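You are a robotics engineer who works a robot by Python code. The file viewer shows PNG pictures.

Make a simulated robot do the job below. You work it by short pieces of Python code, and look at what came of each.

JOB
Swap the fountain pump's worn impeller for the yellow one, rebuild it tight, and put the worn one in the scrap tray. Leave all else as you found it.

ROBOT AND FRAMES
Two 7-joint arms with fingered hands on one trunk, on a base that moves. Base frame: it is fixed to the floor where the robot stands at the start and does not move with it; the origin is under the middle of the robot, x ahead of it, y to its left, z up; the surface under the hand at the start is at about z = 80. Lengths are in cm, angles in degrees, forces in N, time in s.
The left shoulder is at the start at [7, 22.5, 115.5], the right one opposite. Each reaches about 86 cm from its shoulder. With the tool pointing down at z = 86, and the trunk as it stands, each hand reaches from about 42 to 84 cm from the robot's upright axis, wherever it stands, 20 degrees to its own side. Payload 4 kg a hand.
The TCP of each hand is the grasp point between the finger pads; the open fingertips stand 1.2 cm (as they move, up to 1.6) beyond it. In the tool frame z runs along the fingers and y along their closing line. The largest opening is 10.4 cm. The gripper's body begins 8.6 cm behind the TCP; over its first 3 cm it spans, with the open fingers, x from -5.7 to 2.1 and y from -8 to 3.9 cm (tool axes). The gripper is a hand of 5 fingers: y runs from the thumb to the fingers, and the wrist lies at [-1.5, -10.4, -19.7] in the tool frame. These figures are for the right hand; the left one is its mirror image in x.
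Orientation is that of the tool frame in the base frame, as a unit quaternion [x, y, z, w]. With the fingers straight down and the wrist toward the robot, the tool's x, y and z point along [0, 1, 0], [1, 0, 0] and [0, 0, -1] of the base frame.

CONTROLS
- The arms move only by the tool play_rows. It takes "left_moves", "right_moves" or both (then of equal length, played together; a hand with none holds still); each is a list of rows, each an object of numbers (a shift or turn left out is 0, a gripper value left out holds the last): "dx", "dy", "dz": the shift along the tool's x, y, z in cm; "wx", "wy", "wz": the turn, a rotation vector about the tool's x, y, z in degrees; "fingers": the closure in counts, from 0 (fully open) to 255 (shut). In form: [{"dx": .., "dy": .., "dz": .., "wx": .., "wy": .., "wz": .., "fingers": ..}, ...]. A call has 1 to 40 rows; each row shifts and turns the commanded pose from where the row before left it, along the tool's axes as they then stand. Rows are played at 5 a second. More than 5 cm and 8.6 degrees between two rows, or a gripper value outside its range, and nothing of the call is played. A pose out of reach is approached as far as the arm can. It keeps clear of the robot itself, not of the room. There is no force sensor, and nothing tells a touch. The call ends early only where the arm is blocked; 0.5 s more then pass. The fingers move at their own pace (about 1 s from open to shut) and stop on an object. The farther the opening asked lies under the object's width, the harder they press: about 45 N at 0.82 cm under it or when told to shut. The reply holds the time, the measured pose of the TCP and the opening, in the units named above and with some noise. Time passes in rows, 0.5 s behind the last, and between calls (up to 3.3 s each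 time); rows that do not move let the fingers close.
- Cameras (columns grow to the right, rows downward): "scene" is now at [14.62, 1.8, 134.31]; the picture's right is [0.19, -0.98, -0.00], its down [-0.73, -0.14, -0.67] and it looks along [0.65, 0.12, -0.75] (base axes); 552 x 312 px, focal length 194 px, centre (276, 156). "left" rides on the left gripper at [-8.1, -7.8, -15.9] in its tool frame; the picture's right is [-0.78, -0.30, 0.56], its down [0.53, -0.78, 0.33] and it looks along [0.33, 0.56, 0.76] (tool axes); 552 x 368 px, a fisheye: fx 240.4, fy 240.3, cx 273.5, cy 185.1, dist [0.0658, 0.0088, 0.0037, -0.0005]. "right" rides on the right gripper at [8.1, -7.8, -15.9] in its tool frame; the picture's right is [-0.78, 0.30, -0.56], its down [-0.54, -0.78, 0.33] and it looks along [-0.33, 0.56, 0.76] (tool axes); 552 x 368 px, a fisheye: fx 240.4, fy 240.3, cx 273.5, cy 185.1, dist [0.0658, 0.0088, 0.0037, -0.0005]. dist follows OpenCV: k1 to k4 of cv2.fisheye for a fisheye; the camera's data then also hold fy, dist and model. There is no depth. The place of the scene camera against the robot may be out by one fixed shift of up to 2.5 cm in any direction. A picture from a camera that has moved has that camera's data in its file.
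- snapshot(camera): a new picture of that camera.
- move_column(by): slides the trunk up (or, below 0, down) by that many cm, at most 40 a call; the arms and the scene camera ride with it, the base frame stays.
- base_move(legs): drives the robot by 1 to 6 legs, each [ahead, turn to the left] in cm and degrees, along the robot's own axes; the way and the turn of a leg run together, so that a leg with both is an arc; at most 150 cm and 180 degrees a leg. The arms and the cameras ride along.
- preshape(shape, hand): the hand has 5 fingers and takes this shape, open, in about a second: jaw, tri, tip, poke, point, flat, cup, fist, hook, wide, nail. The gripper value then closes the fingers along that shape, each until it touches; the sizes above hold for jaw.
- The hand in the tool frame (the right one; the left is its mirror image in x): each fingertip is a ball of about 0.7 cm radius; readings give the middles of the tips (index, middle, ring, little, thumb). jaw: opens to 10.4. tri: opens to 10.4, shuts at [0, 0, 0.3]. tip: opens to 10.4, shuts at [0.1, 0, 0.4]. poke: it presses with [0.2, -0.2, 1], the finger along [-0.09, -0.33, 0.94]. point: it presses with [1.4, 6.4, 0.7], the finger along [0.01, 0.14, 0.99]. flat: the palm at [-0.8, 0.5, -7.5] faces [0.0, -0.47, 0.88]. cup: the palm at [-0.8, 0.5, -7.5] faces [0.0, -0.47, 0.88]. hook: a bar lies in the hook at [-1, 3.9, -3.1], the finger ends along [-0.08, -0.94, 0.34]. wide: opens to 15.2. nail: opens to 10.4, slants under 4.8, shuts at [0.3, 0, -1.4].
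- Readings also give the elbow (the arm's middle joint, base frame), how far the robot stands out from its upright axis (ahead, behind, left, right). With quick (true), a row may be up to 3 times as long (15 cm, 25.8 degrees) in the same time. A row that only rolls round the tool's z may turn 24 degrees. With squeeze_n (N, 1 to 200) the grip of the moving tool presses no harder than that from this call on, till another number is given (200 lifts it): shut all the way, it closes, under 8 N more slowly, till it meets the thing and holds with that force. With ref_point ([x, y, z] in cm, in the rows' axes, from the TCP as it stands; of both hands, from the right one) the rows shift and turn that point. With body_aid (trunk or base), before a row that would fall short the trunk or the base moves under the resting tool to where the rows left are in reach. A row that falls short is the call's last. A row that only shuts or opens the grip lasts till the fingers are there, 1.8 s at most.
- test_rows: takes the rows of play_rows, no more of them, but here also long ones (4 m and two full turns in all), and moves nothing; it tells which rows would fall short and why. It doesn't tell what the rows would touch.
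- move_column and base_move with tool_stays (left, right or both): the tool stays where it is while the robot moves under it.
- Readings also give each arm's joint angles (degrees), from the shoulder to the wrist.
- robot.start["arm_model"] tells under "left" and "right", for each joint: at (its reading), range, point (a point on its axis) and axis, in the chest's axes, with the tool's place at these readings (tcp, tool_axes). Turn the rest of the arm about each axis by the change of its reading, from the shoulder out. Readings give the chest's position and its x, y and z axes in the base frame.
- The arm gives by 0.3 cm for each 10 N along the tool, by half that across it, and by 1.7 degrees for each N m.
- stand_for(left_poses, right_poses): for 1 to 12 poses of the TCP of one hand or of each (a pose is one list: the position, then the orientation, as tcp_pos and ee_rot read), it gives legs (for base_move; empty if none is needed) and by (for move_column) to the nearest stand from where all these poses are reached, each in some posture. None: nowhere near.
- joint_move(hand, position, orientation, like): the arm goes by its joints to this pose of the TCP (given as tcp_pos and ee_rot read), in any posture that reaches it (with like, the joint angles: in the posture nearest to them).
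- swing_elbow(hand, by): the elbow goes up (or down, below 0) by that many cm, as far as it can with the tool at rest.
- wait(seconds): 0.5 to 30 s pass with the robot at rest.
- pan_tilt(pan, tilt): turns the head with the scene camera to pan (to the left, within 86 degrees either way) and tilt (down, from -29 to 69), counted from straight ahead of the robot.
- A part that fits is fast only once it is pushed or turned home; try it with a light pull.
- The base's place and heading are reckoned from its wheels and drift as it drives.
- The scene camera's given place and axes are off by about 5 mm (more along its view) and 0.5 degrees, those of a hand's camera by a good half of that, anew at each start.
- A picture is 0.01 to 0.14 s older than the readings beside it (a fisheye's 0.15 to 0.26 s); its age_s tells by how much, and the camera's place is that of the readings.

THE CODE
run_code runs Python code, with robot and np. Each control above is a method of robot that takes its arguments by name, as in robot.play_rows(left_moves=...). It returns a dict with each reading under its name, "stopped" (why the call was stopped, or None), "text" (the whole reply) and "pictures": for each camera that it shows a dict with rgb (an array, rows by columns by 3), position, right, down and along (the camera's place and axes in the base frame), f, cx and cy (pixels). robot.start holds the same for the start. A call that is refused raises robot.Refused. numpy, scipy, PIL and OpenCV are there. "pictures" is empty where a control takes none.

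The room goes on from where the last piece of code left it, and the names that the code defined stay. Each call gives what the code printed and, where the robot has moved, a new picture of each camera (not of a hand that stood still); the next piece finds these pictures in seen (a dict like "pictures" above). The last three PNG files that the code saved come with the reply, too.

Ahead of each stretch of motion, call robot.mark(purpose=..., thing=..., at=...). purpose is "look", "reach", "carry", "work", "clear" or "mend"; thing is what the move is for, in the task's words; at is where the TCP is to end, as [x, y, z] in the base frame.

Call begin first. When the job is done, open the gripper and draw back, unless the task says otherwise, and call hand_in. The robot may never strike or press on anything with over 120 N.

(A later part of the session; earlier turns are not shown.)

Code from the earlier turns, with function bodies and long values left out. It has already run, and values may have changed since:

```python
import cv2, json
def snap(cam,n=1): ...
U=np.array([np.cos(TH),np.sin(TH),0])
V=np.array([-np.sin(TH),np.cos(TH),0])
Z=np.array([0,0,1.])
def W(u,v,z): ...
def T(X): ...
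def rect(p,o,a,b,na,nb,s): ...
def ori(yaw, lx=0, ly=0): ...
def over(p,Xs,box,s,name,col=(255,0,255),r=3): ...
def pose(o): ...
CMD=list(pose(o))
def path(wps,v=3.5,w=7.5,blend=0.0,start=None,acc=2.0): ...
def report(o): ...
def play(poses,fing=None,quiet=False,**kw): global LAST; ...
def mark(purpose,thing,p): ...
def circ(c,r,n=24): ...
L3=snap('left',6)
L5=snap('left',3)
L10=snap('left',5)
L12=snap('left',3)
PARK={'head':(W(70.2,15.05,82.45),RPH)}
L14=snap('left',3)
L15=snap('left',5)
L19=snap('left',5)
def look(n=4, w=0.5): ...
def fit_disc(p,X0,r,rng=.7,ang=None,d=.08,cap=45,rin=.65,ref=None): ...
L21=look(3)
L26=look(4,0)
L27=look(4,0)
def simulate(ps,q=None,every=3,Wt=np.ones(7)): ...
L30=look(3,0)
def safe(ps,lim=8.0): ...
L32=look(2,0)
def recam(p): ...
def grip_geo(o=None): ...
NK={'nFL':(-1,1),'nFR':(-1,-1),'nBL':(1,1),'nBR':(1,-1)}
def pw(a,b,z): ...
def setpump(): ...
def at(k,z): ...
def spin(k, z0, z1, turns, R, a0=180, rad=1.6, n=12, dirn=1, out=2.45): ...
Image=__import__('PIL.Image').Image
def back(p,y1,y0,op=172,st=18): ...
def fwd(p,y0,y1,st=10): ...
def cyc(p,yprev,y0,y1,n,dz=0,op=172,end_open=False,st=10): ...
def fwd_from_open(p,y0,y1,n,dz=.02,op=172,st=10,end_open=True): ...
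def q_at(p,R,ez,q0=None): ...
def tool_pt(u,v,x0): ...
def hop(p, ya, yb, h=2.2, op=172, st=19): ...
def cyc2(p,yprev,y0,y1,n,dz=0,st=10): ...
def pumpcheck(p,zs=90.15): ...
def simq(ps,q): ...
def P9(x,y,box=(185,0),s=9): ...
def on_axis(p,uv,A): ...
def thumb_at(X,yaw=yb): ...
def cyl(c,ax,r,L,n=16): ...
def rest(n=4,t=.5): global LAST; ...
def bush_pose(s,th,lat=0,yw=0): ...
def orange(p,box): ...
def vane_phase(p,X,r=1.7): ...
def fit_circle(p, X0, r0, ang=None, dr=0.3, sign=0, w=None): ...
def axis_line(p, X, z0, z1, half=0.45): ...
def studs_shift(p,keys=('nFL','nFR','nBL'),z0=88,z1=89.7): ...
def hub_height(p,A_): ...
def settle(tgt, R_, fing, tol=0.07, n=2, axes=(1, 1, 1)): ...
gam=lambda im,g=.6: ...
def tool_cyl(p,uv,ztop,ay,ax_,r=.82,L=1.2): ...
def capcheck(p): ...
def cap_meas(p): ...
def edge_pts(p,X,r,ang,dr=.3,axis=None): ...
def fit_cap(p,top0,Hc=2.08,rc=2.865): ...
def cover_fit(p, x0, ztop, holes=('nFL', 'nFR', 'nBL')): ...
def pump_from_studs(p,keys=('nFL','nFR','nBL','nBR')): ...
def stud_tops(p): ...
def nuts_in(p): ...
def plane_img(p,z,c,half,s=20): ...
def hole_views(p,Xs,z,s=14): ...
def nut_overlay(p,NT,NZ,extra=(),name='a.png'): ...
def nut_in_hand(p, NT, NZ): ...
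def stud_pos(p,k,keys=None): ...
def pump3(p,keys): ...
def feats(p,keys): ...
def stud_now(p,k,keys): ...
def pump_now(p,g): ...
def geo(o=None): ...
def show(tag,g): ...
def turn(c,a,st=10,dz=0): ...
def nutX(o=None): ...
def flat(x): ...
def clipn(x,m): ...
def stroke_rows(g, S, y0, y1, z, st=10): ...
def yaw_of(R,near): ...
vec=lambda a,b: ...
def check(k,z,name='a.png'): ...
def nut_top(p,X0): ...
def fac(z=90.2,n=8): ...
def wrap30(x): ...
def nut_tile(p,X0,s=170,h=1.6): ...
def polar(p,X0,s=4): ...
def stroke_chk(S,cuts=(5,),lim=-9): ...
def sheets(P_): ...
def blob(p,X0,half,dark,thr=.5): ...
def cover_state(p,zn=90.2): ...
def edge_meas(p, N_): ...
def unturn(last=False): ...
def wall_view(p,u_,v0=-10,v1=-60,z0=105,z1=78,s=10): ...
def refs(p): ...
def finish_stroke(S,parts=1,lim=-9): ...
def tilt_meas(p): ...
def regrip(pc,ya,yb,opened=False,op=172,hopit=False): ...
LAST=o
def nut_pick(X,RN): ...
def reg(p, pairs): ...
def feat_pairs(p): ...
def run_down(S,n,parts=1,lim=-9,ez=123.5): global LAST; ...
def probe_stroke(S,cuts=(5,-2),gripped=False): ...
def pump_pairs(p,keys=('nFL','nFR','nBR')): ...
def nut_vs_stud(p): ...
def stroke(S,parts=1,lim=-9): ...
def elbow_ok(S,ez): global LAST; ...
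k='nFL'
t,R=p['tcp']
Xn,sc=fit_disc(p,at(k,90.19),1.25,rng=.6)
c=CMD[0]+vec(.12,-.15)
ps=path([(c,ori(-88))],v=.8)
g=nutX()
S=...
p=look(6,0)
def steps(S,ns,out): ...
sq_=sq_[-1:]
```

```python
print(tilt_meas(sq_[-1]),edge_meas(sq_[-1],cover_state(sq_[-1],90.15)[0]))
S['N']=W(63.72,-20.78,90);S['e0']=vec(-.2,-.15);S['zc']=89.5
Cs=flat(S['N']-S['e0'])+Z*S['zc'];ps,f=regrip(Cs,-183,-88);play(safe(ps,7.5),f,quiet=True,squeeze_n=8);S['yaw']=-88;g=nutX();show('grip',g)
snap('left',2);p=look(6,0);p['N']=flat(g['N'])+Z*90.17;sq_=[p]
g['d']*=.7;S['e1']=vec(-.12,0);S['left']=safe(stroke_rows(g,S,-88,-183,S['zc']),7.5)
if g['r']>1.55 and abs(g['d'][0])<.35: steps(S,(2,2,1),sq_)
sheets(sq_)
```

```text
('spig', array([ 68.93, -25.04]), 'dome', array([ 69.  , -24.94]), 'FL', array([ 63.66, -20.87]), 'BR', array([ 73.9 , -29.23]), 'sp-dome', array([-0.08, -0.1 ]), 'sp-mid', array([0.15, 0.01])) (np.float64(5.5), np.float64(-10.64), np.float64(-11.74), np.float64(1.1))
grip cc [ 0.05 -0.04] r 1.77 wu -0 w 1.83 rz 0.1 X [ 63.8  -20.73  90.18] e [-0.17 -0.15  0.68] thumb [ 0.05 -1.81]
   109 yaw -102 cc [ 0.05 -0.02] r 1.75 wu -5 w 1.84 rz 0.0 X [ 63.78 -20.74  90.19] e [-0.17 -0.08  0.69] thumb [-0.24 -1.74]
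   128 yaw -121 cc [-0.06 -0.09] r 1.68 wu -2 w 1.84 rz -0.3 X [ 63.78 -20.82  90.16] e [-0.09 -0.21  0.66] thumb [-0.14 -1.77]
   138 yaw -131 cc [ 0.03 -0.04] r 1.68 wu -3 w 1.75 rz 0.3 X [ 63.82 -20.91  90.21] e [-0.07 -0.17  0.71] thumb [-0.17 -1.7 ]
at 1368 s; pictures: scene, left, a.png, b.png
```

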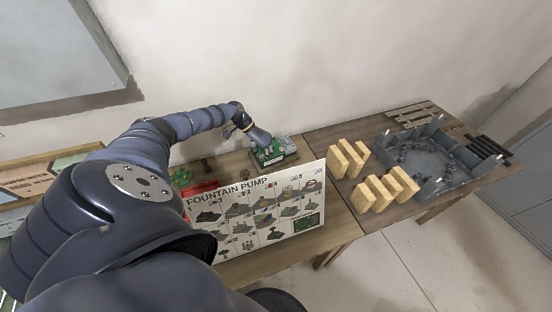

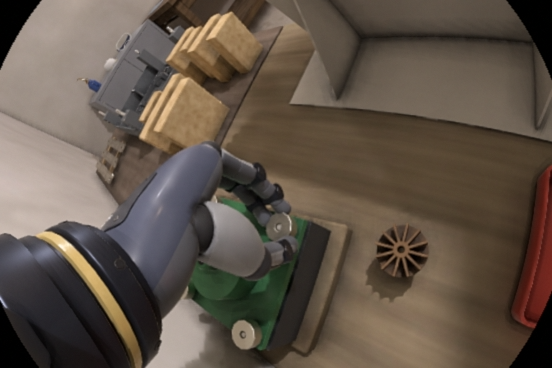

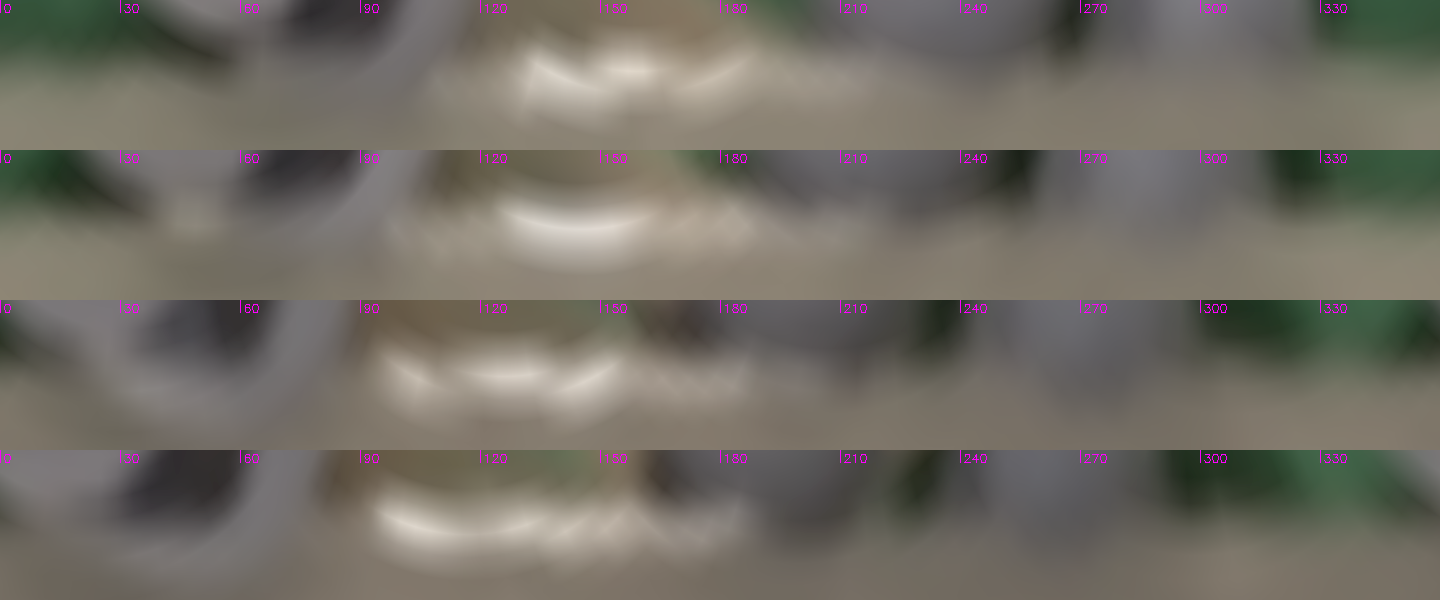

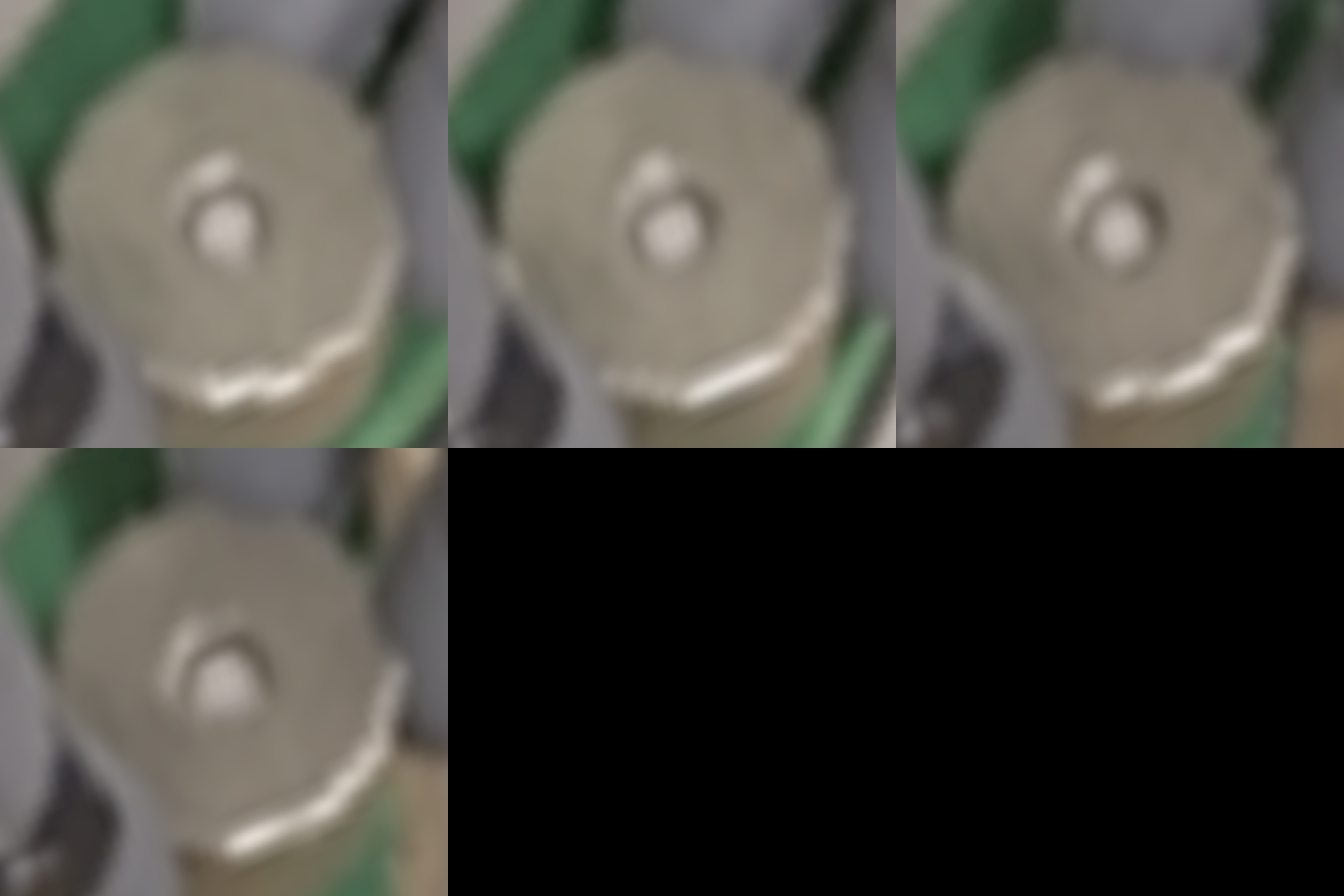

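```python
print({a:(b if not isinstance(b,(tuple,list)) else [T(np.array(x)) if np.shape(x)==(3,) else (np.round(x,2) if np.ndim(x)==0 else np.shape(x)) for x in b]) if not isinstance(b,dict) else list(b.keys()) for a,b in PARK.items()})
ims=[np.array(over(q,[],(190,130,390,330),2.7,None)) for q in (L19,L21,L26,L27,L30,L32)]
Image.fromarray(gam(np.vstack([np.hstack(ims[:3]),np.hstack(ims[3:])]),.65)).save('a.png')
ims=[np.array(over(q,[],(170,100,440,368),2,None)) for q in (L3,L5,L10,L12,L14,L15)]
Image.fromarray(gam(np.vstack([np.hstack(ims[:3]),np.hstack(ims[3:])]),.65)).save('b.png')
```

```text
{'head': [array([70.2 , 15.05, 82.45]), (3, 3)], 'riser': [array([72.02,  3.42, 84.84]), (3, 3)], 'nFL': ['position', 'right', 'down', 'along', 'f', 'cx', 'cy', 'fy', 'dist', 'model', 'age_s', 'rgb', 'tcp'], 'cover': [array([71.5 , -8.3 , 82.25]), (3, 3), array([71.47, -8.32, 82.51])], 'cap': [array([71.35, -8.42, 85.4 ]), (3, 3), array([71.21, -8.44, 85.48])], 'worn': [array([ 61.5 , -12.  ,  85.25]), (3, 3), array([ 61.48, -12.08,  85.3 ])]}
at 1368 s; pictures: a.png, b.png
```

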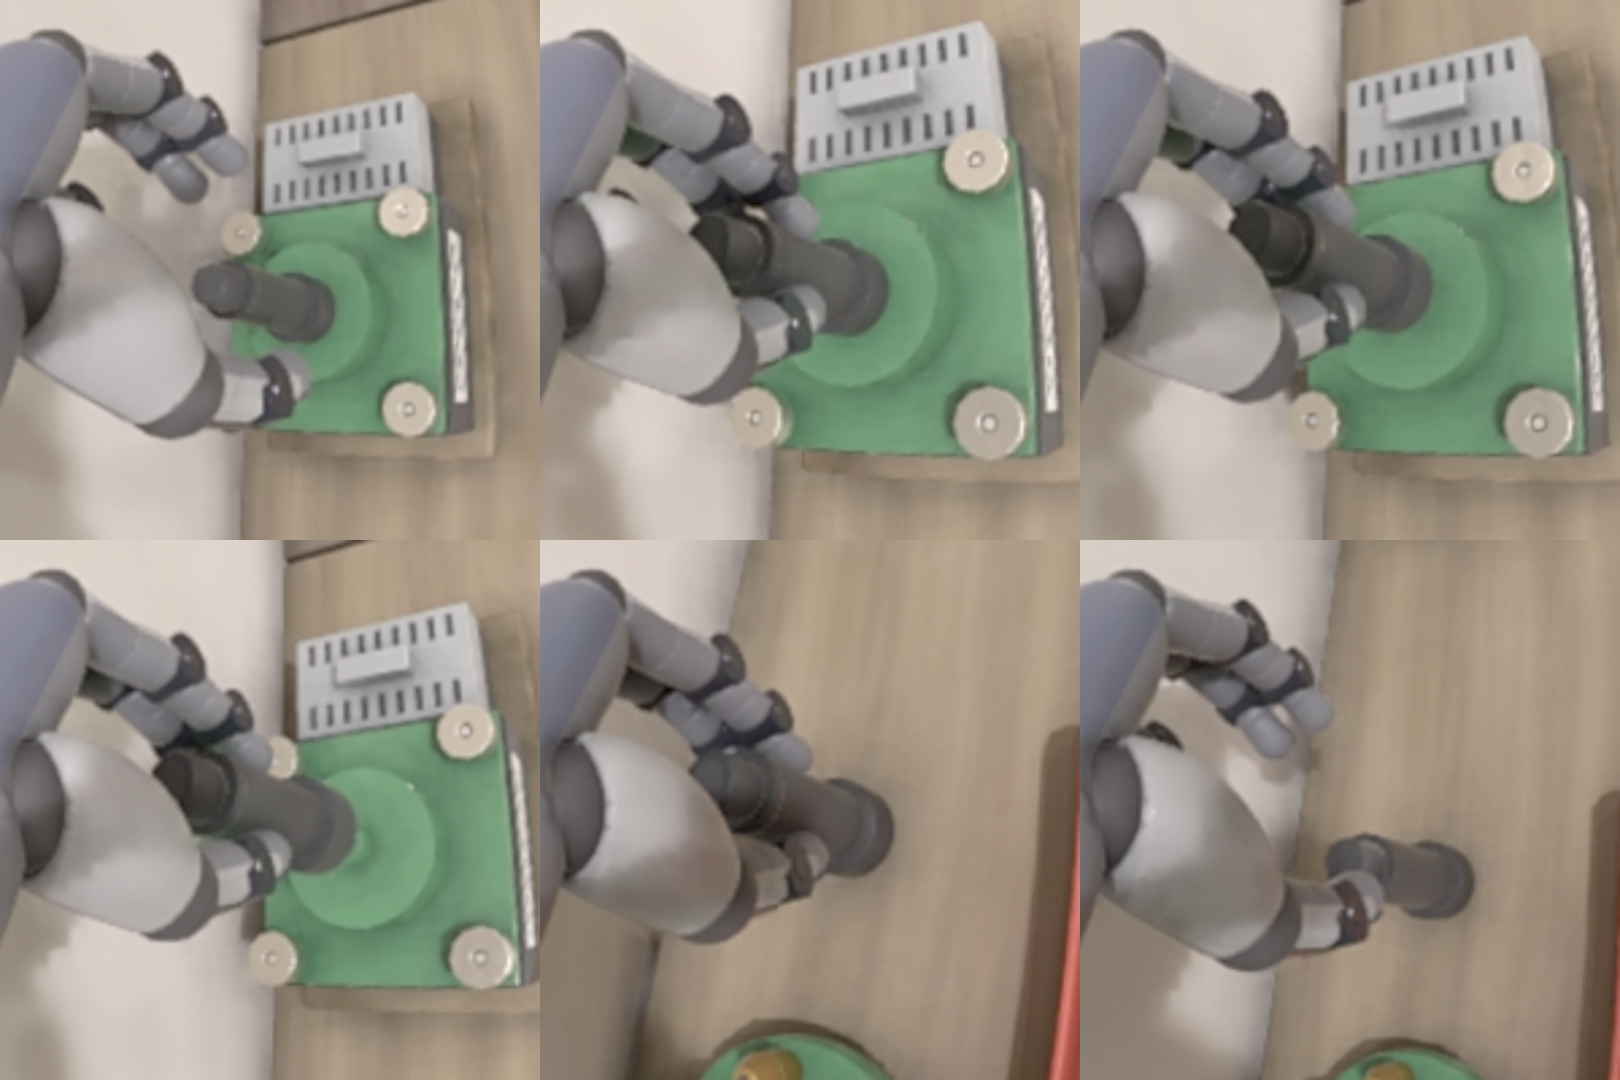

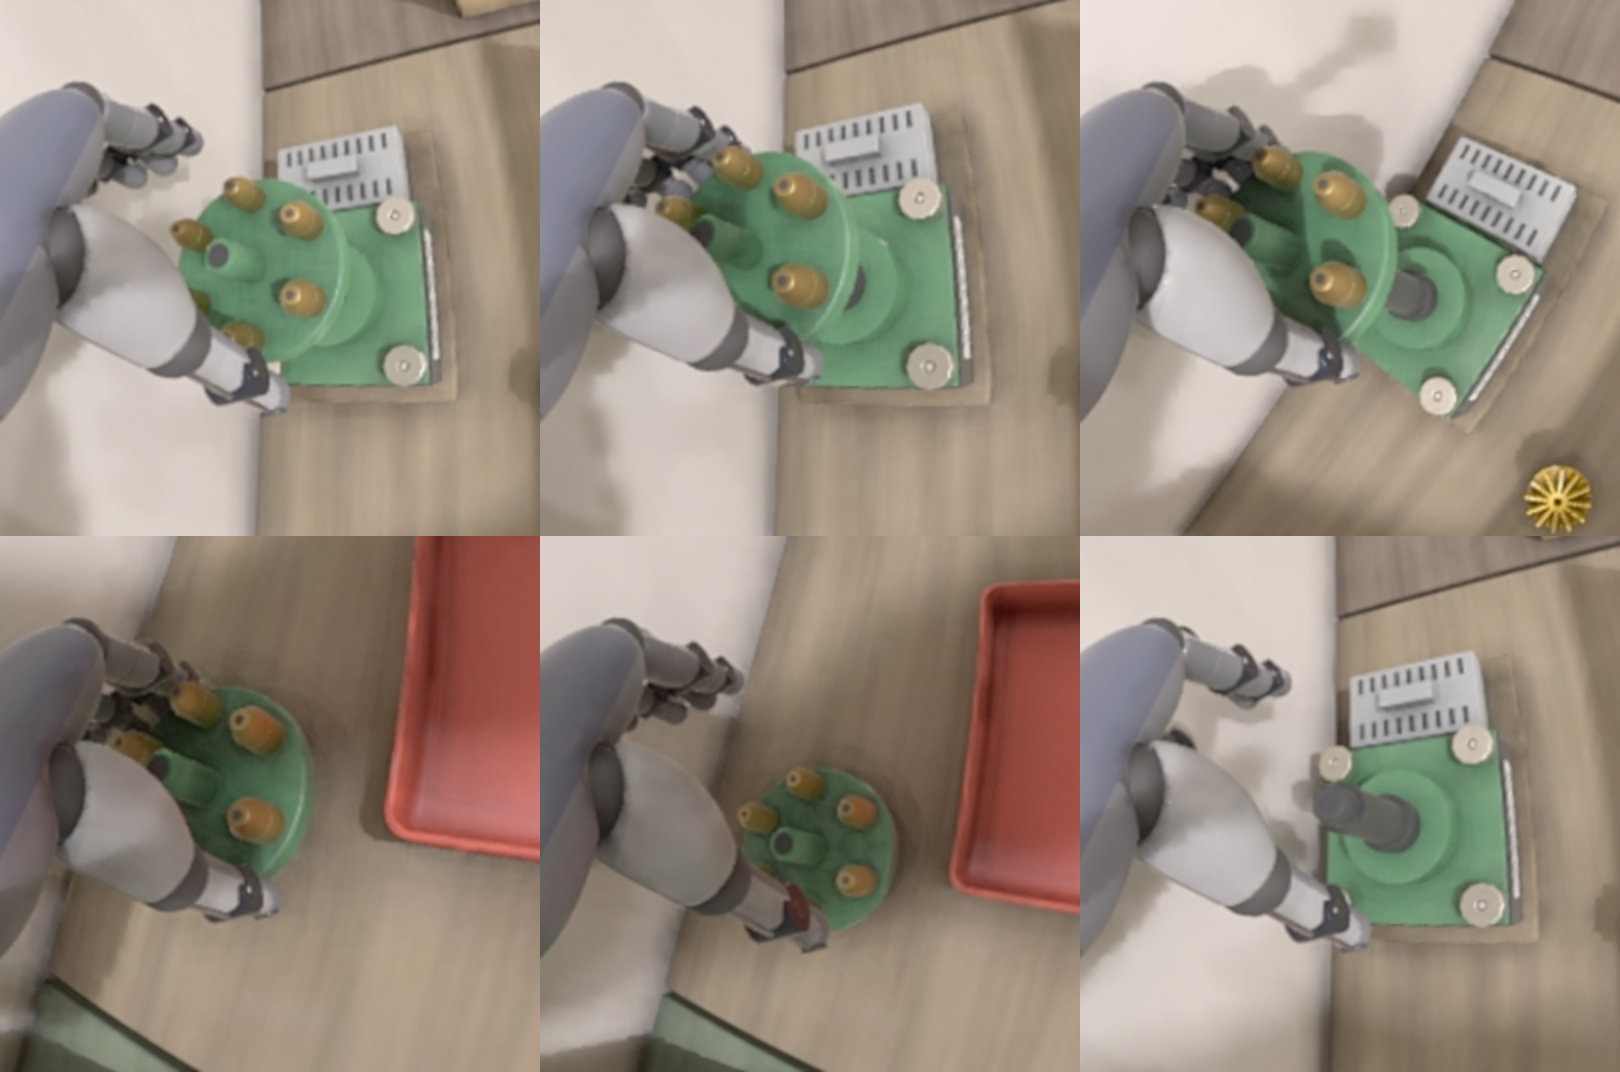

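```python
def sideview(p,X,z0,z1,half=2.6,s=70):
    d=flat(X-p['position']);d/=np.linalg.norm(d);n=np.cross(d,Z)
    im=rect(p,flat(X)+Z*z1-n*half,n,-Z,int(2*half*s),int((z1-z0)*s),s).copy()
    for z in range(int(z0)+1,int(z1)+1): cv2.line(im,(0,int((z1-z)*s)),(14,int((z1-z)*s)),(255,0,255),1);cv2.putText(im,str(z),(16,int((z1-z)*s)+4),0,.45,(255,0,255))
    for a in (-2,-1,0,1,2): cv2.line(im,(int((half+a)*s),0),(int((half+a)*s),14),(255,0,255),1)
    return im
C0_=W(70.15,-23.96,0)
def riser_pts(foot,ax=Z,rf=1.6,rb=1.25,rt=.8,hf=.6,hb=6.9,ht=8.2,n=28):
    return cyl(foot+ax*hf/2,ax,rf,hf,n)+cyl(foot+ax*hb,ax,rb,0,n)+cyl(foot+ax*ht,ax,rt,0,n)
ims=[np.array(over(q,riser_pts(C0_+Z*91.5),(245,205,335,275),9,None,r=1)) for q in (L19,L15)]
ims2=[np.array(over(L32,riser_pts(W(72.0,3.42,80.05)),(265,220,355,290),9,None,r=1)),np.array(over(L21,riser_pts(C0_+Z*91.5),(240,195,330,265),9,None,r=1))]
Image.fromarray(gam(np.vstack([np.hstack(ims),np.hstack(ims2)]),.55)).save('a.png')
```

```text
at 1368 s; pictures: a.png
```

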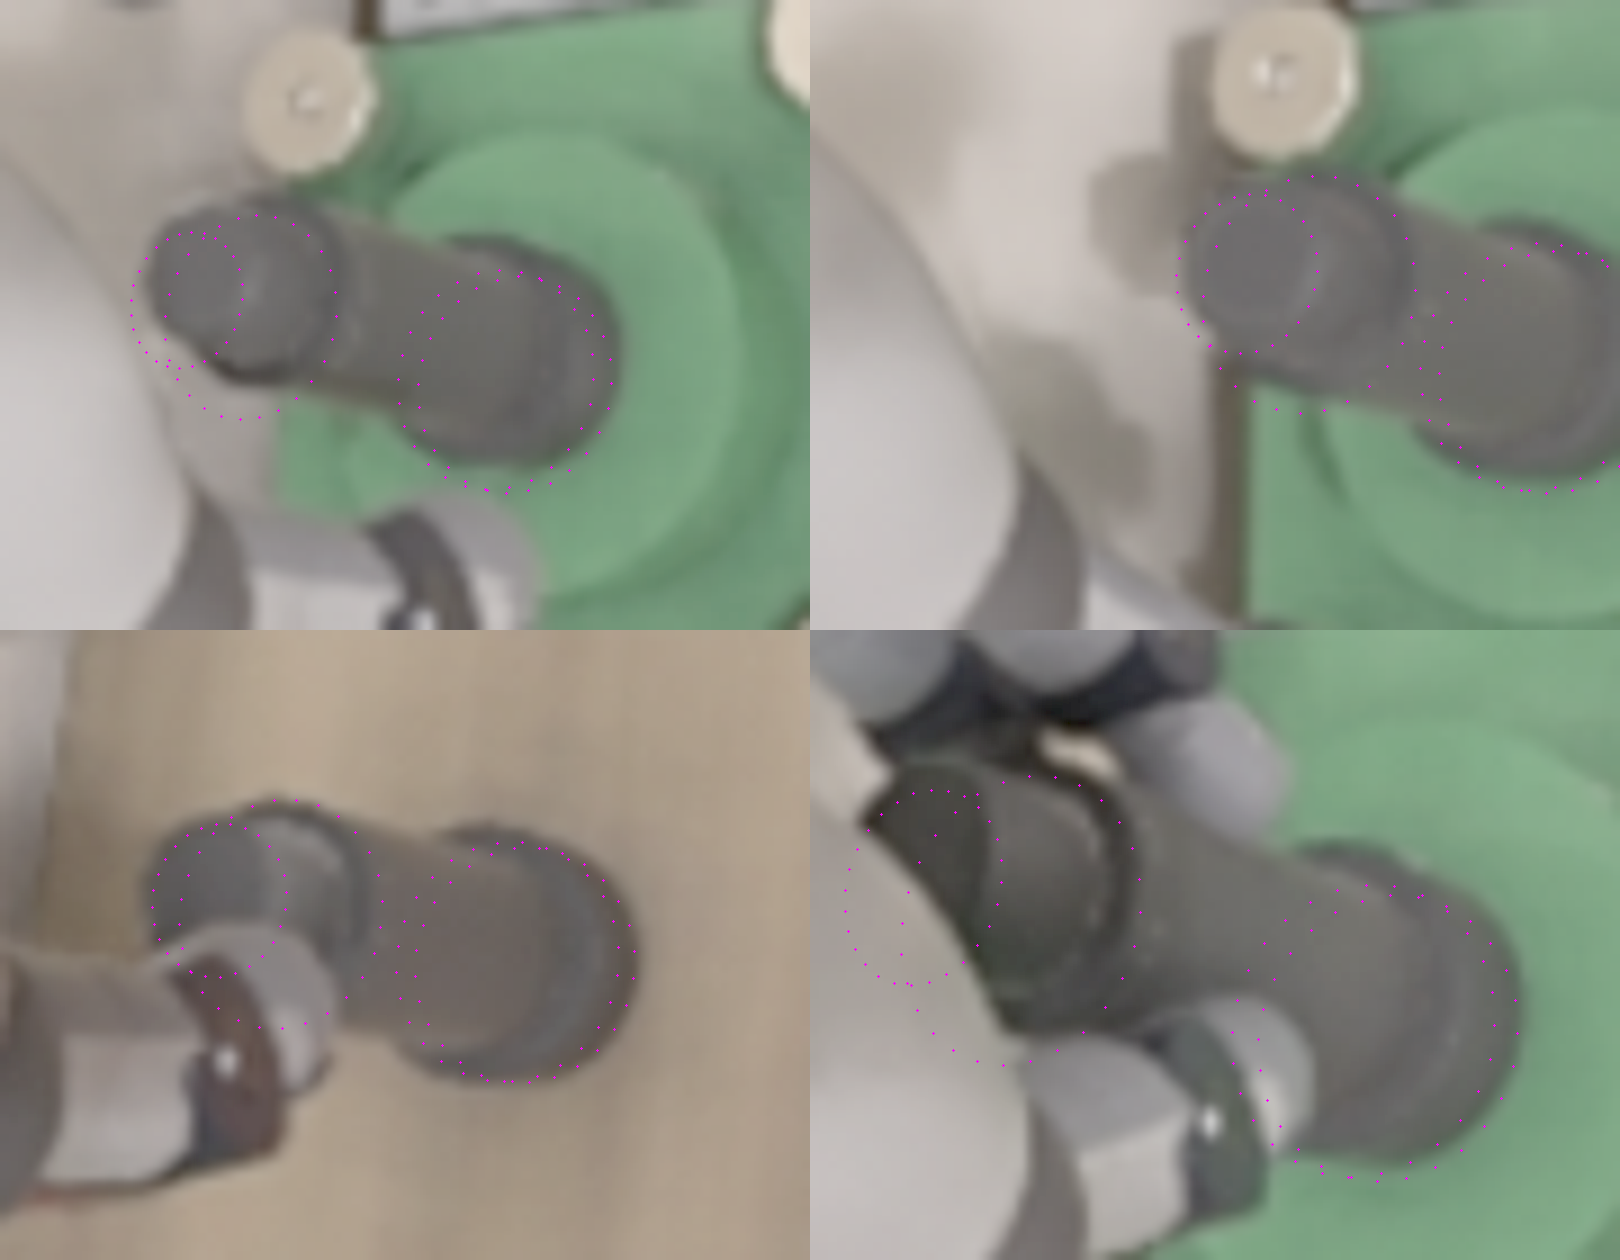

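```python
report(LAST)
CMD[0]=CMD[0]+Z*.5+vec(-.1,-.05)  # my book of the commanded pose, re-synced to the readings
c0=CMD[0].copy();R0=CMD[1].copy();XR=W(72.0,3.42,0);RN=ori(-55)
mid=W(65,-15,93.5)
ps1=[(c0,R0)]+path([(c0+Z*3.3,R0),(mid,ori(-100))],v=2.5,blend=.7);q1,mc=simulate(ps1,every=3)
ps2=path([(XR+Z*93+vec(-.7,-2),ori(-58)),(XR+Z*90.3,RN),(XR+Z*85,RN)],v=3,blend=.9,start=ps1[-1]);print('as is');simulate(ps2,q1,every=3)
for ez in (116,119):
    q,e_=q_at(mid,ori(-100),ez,q1);print(ez,q.round(0),round(e_,2));q2,mc=simulate(ps2,q,every=4)
    ps3=path([(XR+Z*95,RN),(W(70,-12,101),ori(-62)),(pw(0,0,100.5),ori(-65)),(pw(0,0,96.6),ori(-65))],v=3,blend=.9,start=ps2[-1]);print(simulate(ps3,q2,every=5)[1])
```

```text
t 1368.2 stop None tcp [ 63.78 -20.92  90.21] err [-0.07 -0.17  0.71] rot [-0.1   0.05  0.29] w 1.75 elbow [ 52.9   8.4 121.5] q [30.4, 61.1, -43.9, 59.5, 112.7, -66.1, -92.9] chest z 135.42
[ 63.7 -20.8  90. ] e 0.0 clr 16.2 elbow [ 53.   8. 121.] [ 30.  61. -44.  59. 113. -66. -93.]
[ 64.  -19.5  93.3] e 0.0 clr 18.8 elbow [ 53.  12. 124.] [ 26.  69. -42.  69. 116. -61. -84.]
[ 64.9 -15.6  93.5] e 0.01 clr 22.6 elbow [ 53.  16. 129.] [ 12.  80. -41.  80. 125. -39. -72.]
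[ 65.  -15.   93.5] e 0.01 clr 22.9 elbow [ 53.  17. 130.] [ 10.  82. -41.  82. 127. -36. -70.]
as is
[ 65.5 -13.6  93.5] e 0.0 clr 23.3 elbow [ 53.  17. 131.] [  7.  84. -41.  83. 132. -32. -71.]
[68.7 -5.4 93.2] e 4.65 clr 24.5 elbow [ 53.  19. 137.] [ 10.  95. -62.  86. 164. -17. -94.]
[71.5  2.1 91.7] e 8.17 clr 24.5 elbow [ 51.  22. 136.] [  61.   98. -115.   83.  164.  -12.  -95.]
[72.   3.4 85. ] e 17.71 clr 24.7 elbow [ 49.  24. 131.] [ 115.  104. -147.   77.  164.  -11.  -86.]
116 [ -9.  53.  13.  82.  85. -65. -59.] 0.0
[ 65.5 -13.6  93.5] e 0.0 clr 12.9 elbow [ 46.  18. 116.] [-12.  53.  16.  83.  85. -64. -57.]
[69.7 -2.7 93.1] e 0.0 clr 15.4 elbow [ 41.  24. 116.] [-31.  48.  37.  86.  79. -55. -41.]
[72.   3.4 86.5] e 0.0 clr 14.5 elbow [ 39.  24. 114.] [-29.  42.  37.  74.  76. -47. -43.]
[72.   3.4 85. ] e 0.0 clr 13.9 elbow [ 39.  23. 114.] [-28.  42.  35.  72.  77. -46. -45.]
[72.   3.4 86.5] e 0.0 clr 14.5 elbow [ 39.  24. 114.] [-30.  42.  37.  74.  76. -47. -43.]
[71.3 -2.1 97.1] e 0.0 clr 17.1 elbow [ 42.  25. 118.] [-36.  50.  42.  92.  72. -55. -24.]
[ 69.7 -15.8 100.9] e 0.0 clr 17.0 elbow [ 48.  20. 120.] [-16.  61.  18.  94.  66. -55.  -6.]
[ 68.9 -24.9  96.6] e 0.0 clr 11.7 elbow [ 50.  12. 117.] [ 10.  54.  -6.  84.  57. -55.  -5.]
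11.679658715221791
119 [-11.  60.   6.  82.  93. -58. -59.] 0.0
[ 65.5 -13.6  93.5] e 0.0 clr 15.7 elbow [ 48.  19. 119.] [-15.  60.  10.  83.  93. -56. -57.]
[69.7 -2.7 93.1] e 0.0 clr 17.9 elbow [ 43.  26. 120.] [-39.  55.  33.  86.  87. -46. -39.]
[72.   3.4 86.5] e 0.0 clr 16.6 elbow [ 41.  25. 117.] [-36.  49.  30.  74.  85. -39. -41.]
[72.   3.4 85. ] e 0.0 clr 15.9 elbow [ 41.  25. 117.] [-33.  48.  28.  72.  86. -39. -44.]
[72.   3.4 86.5] e 0.0 clr 16.6 elbow [ 41.  25. 117.] [-36.  49.  30.  74.  86. -39. -41.]
[71.3 -2.1 97.1] e 0.0 clr 19.9 elbow [ 43.  27. 123.] [-47.  57.  41.  92.  80. -45. -20.]
[ 69.7 -15.8 100.9] e 0.0 clr 23.0 elbow [ 51.  20. 129.] [-29.  77.  14.  94.  76. -39.   2.]
[ 68.9 -24.9  96.6] e 0.0 clr 15.4 elbow [ 51.  12. 120.] [ 13.  62. -18.  84.  63. -47.   1.]
15.402308862499638
at 1368 s; pictures: none, as the robot has not moved
```

```python
mid=W(64.6,-17.3,93.5);Rm=ori(-108)
ps1=[(c0,R0)]+path([(c0+Z*3.3,R0),(mid,Rm)],v=2.5,blend=.7);q1,mc=simulate(ps1,every=3)
ps2=path([(XR+Z*93+vec(-.7,-2),ori(-58)),(XR+Z*90.3,RN),(XR+Z*85,RN)],v=3,blend=.9,start=ps1[-1])
for ez in (117,118.5):
    q,e_=q_at(mid,Rm,ez,q1);print(ez,q.round(0),round(e_,2));q2,mc=simulate(ps2,q,every=4)
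    ps3=path([(XR+Z*95,RN),(W(70,-12,101),ori(-62)),(pw(0,0,100.5),ori(-65)),(pw(0,0,96.6),ori(-65))],v=3,blend=.9,start=ps2[-1]);print(simulate(ps3,q2,every=5)[1])
```

```text
[ 63.7 -20.8  90. ] e 0.0 clr 16.2 elbow [ 53.   8. 121.] [ 30.  61. -44.  59. 113. -66. -93.]
[ 64.  -19.8  93.4] e 0.0 clr 18.6 elbow [ 53.  11. 124.] [ 27.  68. -42.  69. 115. -61. -84.]
[ 64.6 -17.3  93.5] e 0.0 clr 21.5 elbow [ 53.  15. 127.] [ 17.  76. -41.  78. 121. -45. -73.]
117 [ -1.  56.   3.  78.  90. -67. -66.] 0.0
[ 65.1 -16.   93.5] e 0.0 clr 13.5 elbow [ 48.  16. 117.] [ -5.  57.   6.  79.  90. -65. -63.]
[68.9 -5.2 93.2] e 0.01 clr 16.3 elbow [ 44.  24. 119.] [-32.  54.  30.  85.  86. -53. -45.]
[71.9  3.2 89.2] e 0.0 clr 16.7 elbow [ 40.  26. 117.] [-36.  47.  37.  79.  80. -45. -38.]
[72.   3.4 85. ] e 0.0 clr 15.0 elbow [ 40.  24. 115.] [-31.  45.  32.  72.  82. -42. -44.]
[72.   3.4 86.5] e 0.0 clr 15.7 elbow [ 40.  25. 116.] [-33.  46.  33.  74.  81. -43. -42.]
[71.3 -2.1 97.1] e 0.0 clr 18.7 elbow [ 43.  26. 121.] [-41.  54.  41.  92.  76. -50. -22.]
[ 69.7 -15.8 100.9] e 0.01 clr 20.1 elbow [ 50.  20. 124.] [-21.  69.  15.  94.  71. -48.  -2.]
[ 68.9 -24.9  96.6] e 0.0 clr 13.9 elbow [ 51.  12. 119.] [ 11.  59. -12.  84.  61. -50.  -1.]
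13.893296020694963
118.5 [ -1.  59.  -1.  78.  94. -63. -66.] 0.0
[ 65.1 -16.   93.5] e 0.0 clr 15.2 elbow [ 49.  17. 119.] [ -5.  60.   2.  79.  94. -61. -64.]
[68.9 -5.2 93.2] e 0.0 clr 17.9 elbow [ 45.  25. 121.] [-36.  58.  28.  85.  91. -47. -45.]
[71.9  3.2 89.2] e 0.0 clr 18.1 elbow [ 42.  27. 120.] [-41.  51.  33.  79.  86. -39. -37.]
[72.   3.4 85. ] e 0.0 clr 16.3 elbow [ 41.  25. 117.] [-34.  49.  27.  72.  88. -37. -43.]
[72.   3.4 86.5] e 0.0 clr 17.0 elbow [ 42.  26. 118.] [-37.  50.  29.  74.  87. -38. -41.]
[71.3 -2.1 97.1] e 0.0 clr 20.4 elbow [ 44.  27. 124.] [-49.  58.  41.  92.  81. -43. -20.]
[ 69.7 -15.8 100.9] e 0.0 clr 24.1 elbow [ 52.  20. 130.] [-34.  81.  16.  94.  79. -35.   3.]
[ 68.9 -24.9  96.6] e 1.72 clr 26.1 elbow [ 56.   3. 140.] [-66. 119.  15.  84.  95.  -2.  22.]
16.970294339219418
at 1368 s; pictures: none, as the robot has not moved
```

```python
mark('reach','riser pipe',XR+Z*85.05)
play(safe(ps1,7.5),[172]*3+[int(x) for x in np.linspace(165,125,len(ps1)-3)])
o=robot.swing_elbow(hand='left',by=float(116.5-LAST['left_elbow'][2]));LAST=o;report(o)
ps=path([(XR+Z*93+vec(-.7,-2),ori(-58)),(XR+Z*90.2,RN)],v=3,blend=.9)
play(safe(ps,7.5),125)
p=rest(6);t,R=p['tcp'];Xt,sc=fit_disc(p,XR+Z*88.25,.8,rng=.5,rin=.5,cap=25);print('top',T(Xt),sc,'tcp',T(t))
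def fit_foot(p,X0,r=1.68,a1=100):
    vd=p['position']-X0;a0=np.degrees(np.arctan2(vd@V,vd@U));return fit_disc(p,X0,r,rng=.5,ang=a0+np.arange(-a1,a1+1,5.),rin=.9,cap=60)
Xf,sc=fit_foot(p,XR+Z*80.1,a1=85);print('foot',T(Xf),sc)
Image.fromarray(gam(over(p,riser_pts(XR+Z*80.05,rf=1.68,hf=1,rb=1.2),(235,185,365,295),8,None,r=1),.6)).save('a.png')
```

```text
t 1370.9 stop None tcp [ 64.59 -17.37  93.67] err [-0.01 -0.07  0.17] rot [-0.09 -0.33 -0.09] w 5.16 elbow [ 53.5  15.  127.4] q [18.3, 76.7, -43.2, 77.7, 121.8, -44.7, -73.1] chest z 135.22
t 1372.4 stop None tcp [ 64.55 -17.38  93.62] err [-0.05 -0.08  0.12] rot [-0.17 -0.19 -0.09] w 5.17 elbow [ 48.4  14.6 116.9] q [-0.2, 55.4, 3.7, 77.5, 89.0, -67.5, -65.9] chest z 135.44
t 1374.8 stop None tcp [71.85  3.25 90.28] err [-0.15 -0.17  0.08] rot [-0.13  0.09 -0.19] w 5.17 elbow [ 40.   25.9 117. ] q [-36.3, 46.4, 39.0, 80.2, 78.7, -47.4, -36.6] chest z 135.44
top [71.97  3.42 88.25] 4.537987979439557 tcp [71.87  3.25 90.28]
foot [71.9   3.49 80.1 ] 6.869072921065021
at 1375 s; pictures: scene, left, a.png
```

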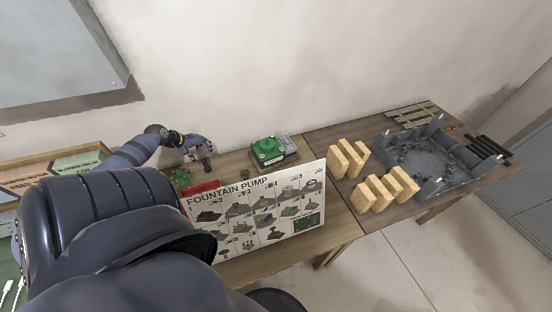

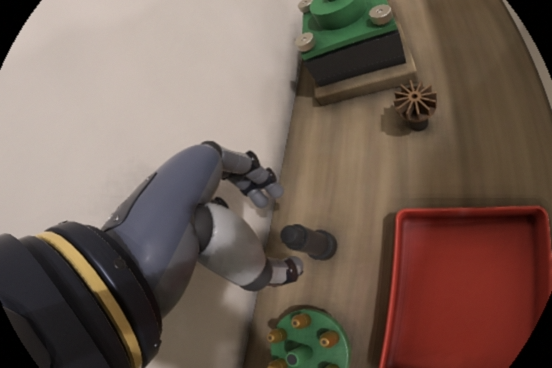

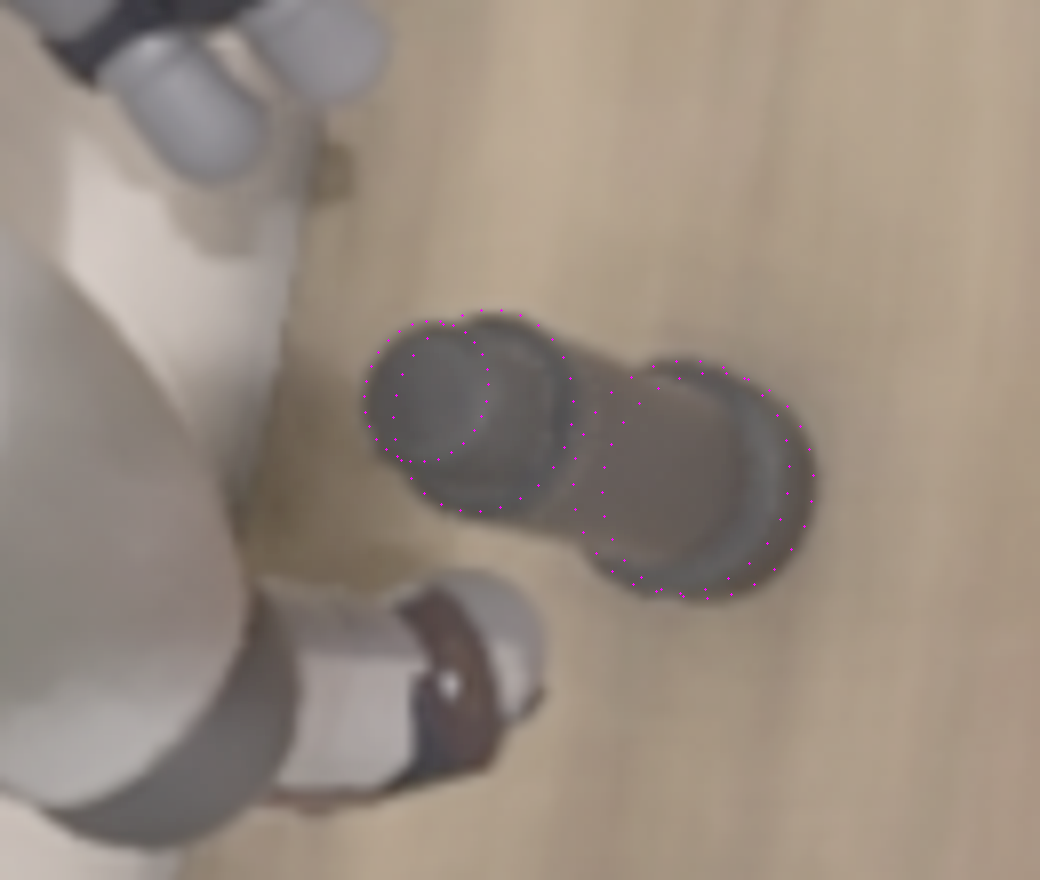

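```python
c=CMD[0]+vec(.08,.18);c[2]=84.97
ps=path([(c,RN)],v=1.6);f=[int(x) for x in np.linspace(128,160,len(ps))]
play(safe(ps,7.5),f)
t=pose(LAST)[0];d=flat(W(71.95,3.45,0)-t);print(T(d))
if np.linalg.norm(d)>.22: c=c+d*.6;play([(c,RN)],160)
play([(c,RN)],255,squeeze_n=6);grip_geo()
p=rest(6);t,R=p['tcp'];Xf,sc=fit_foot(p,XR+Z*80.1,a1=70);print('foot',T(Xf),sc,'tcp',T(t));pRg=p
Image.fromarray(gam(over(p,riser_pts(flat(Xf)+Z*80.05,rf=1.68,hf=1,rb=1.2),(235,185,335,275),10,None,r=1),.6)).save('a.png')
```

```text
t 1376.6 stop None tcp [71.98  3.56 85.14] err [-0.1  -0.04  0.17] rot [-0.13  0.09 -0.19] w 3.91 elbow [ 39.8  23.6 114.6] q [-29.6, 44.0, 33.4, 71.2, 80.4, -44.3, -45.2] chest z 135.44
[-0.03 -0.11  0.  ]
t 1378.3 stop None tcp [72.01  3.59 85.16] err [-0.07 -0.01  0.19] rot [-0.11 -0.02 -0.19] w 1.92 elbow [ 39.8  23.6 114.6] q [-29.6, 44.0, 33.4, 71.2, 80.4, -44.3, -45.2] chest z 135.44
  tips [[-0.85, 1.44, 0.43], [0.85, 1.3, 0.38], [0.01, -1.87, 0.2]] centre [-0.12 -0.14] R 1.74 windup 0.0
foot [71.84  3.57 80.1 ] 7.550065468154401 tcp [72.01  3.58 85.16]
at 1379 s; pictures: scene, left, a.png
```

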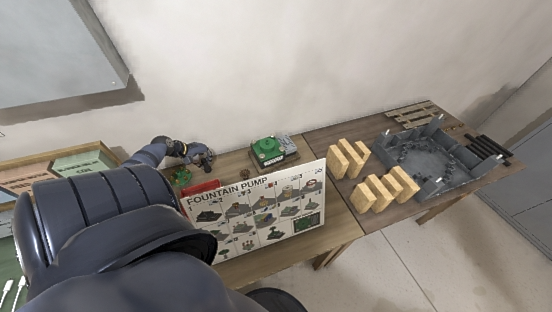

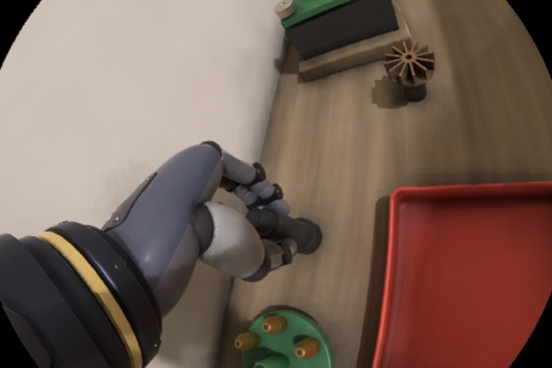

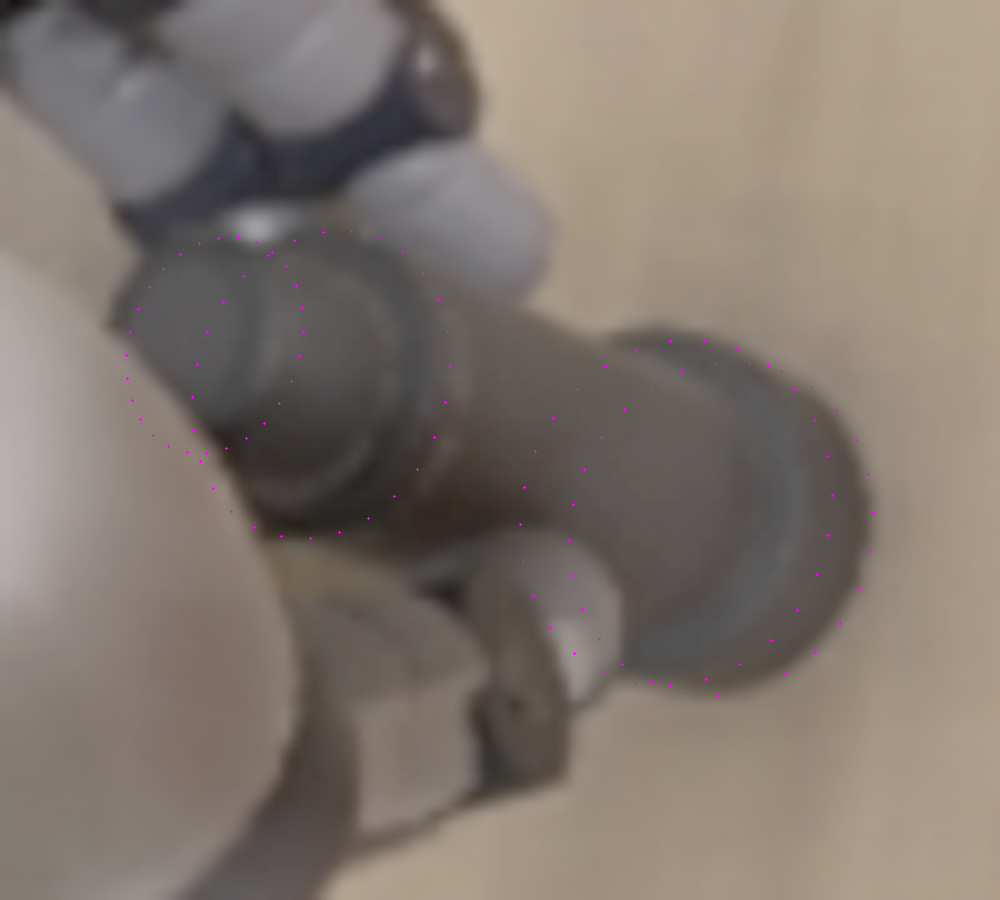

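```python
Xf,sc=fit_foot(p,XR+Z*80.1,r=1.73,a1=85);FT=R.T@(flat(Xf)+Z*80.05-t);print(T(Xf),FT)
PP=np.array([68.97,-24.93,6.3]);setpump()
RN=ori(-65);c0=CMD[0].copy();R0=CMD[1].copy();tg=pw(0,0,94.3)-RN@FT+vec(.12,.12)-Z*.15
mark('carry','riser pipe onto the cover spigot',pw(0,0,96.6))
ps=path([(c0+Z*9,R0),(W(70.2,-9,99.2),ori(-60)),(tg+Z*.6+vec(.2,2.5),RN),(tg,RN)],v=2.6,blend=.9,acc=3)
simulate(ps,every=4)
play(safe(ps,7.5),255,squeeze_n=8);grip_geo()
p=rest(6);t,R=p['tcp'];Xf,sc=fit_foot(p,t+R@FT+Z*.05,r=1.73,a1=85);print('foot',T(Xf),sc,'in tool',R.T@(Xf-Z*.05-t),'tcp',T(t))
def dome_now(p,a1=110):
    vd=p['position']-pw(0,0,91.5);a0=np.degrees(np.arctan2(vd@V,vd@U))
    ns={kk:fit_disc(p,at(kk,90.15),1.25,rng=.6) for kk in NK}
    print('  nuts',{kk:(T(v[0]-at(kk,90.15))[:2].round(2).tolist(),round(v[1],1)) for kk,v in ns.items()})
    return ns
ns=dome_now(p)
Image.fromarray(gam(over(p,riser_pts(Xf-Z*.05,rf=1.73,hf=1,rb=1.2)+circ(pw(0,0,91.5),3.45,60)+circ(pw(0,0,92.8),.85,20),(235,160,385,310),7,None,r=1),.6)).save('a.png')
```

```text
[71.9   3.56 80.1 ] [-0.09 -0.06  5.11]
[72.1  3.6 85.8] e 0.01 clr 14.9 elbow [ 40.  24. 115.] [-30.  44.  34.  72.  80. -44. -44.]
[71.9  2.2 94.4] e 0.0 clr 18.0 elbow [ 40.  27. 119.] [-40.  49.  43.  86.  78. -50. -31.]
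[70.5 -7.1 98.4] e 0.0 clr 17.4 elbow [ 44.  24. 120.] [-34.  56.  35.  94.  71. -52. -15.]
[ 69.7 -17.2  99.6] e 0.0 clr 17.4 elbow [ 49.  19. 121.] [-12.  64.  10.  92.  67. -51.  -4.]
[ 69.2 -24.8  99.3] e 0.0 clr 13.6 elbow [ 50.  12. 119.] [ 11.  58.  -7.  85.  60. -56.  -3.]
t 1382.7 stop None tcp [ 69.   -24.96  99.24] err [-0.2  -0.13 -0.02] rot [-0.24  0.09 -0.33] w 1.66 elbow [ 50.6  12.1 118.4] q [11.2, 57.7, -6.7, 85.9, 59.8, -56.3, -2.9] chest z 135.47
  tips [[-1.0, 1.31, 0.42], [0.86, 1.36, 0.39], [-0.07, -1.81, 0.2]] centre [-0.03 -0.1 ] R 1.71 windup -0.0
foot [ 69.05 -24.94  94.17] 5.462267164324405 in tool [ 0.03 -0.04  5.11] tcp [ 69.04 -24.97  99.23]
  nuts {'nFL': ([0.02, -0.14], np.float64(8.7)), 'nFR': ([0.16, -0.09], np.float64(8.9)), 'nBL': ([-0.07, -0.01], np.float64(7.8)), 'nBR': ([-0.1, -0.61], np.float64(3.2))}
at 1383 s; pictures: scene, left, a.png
```

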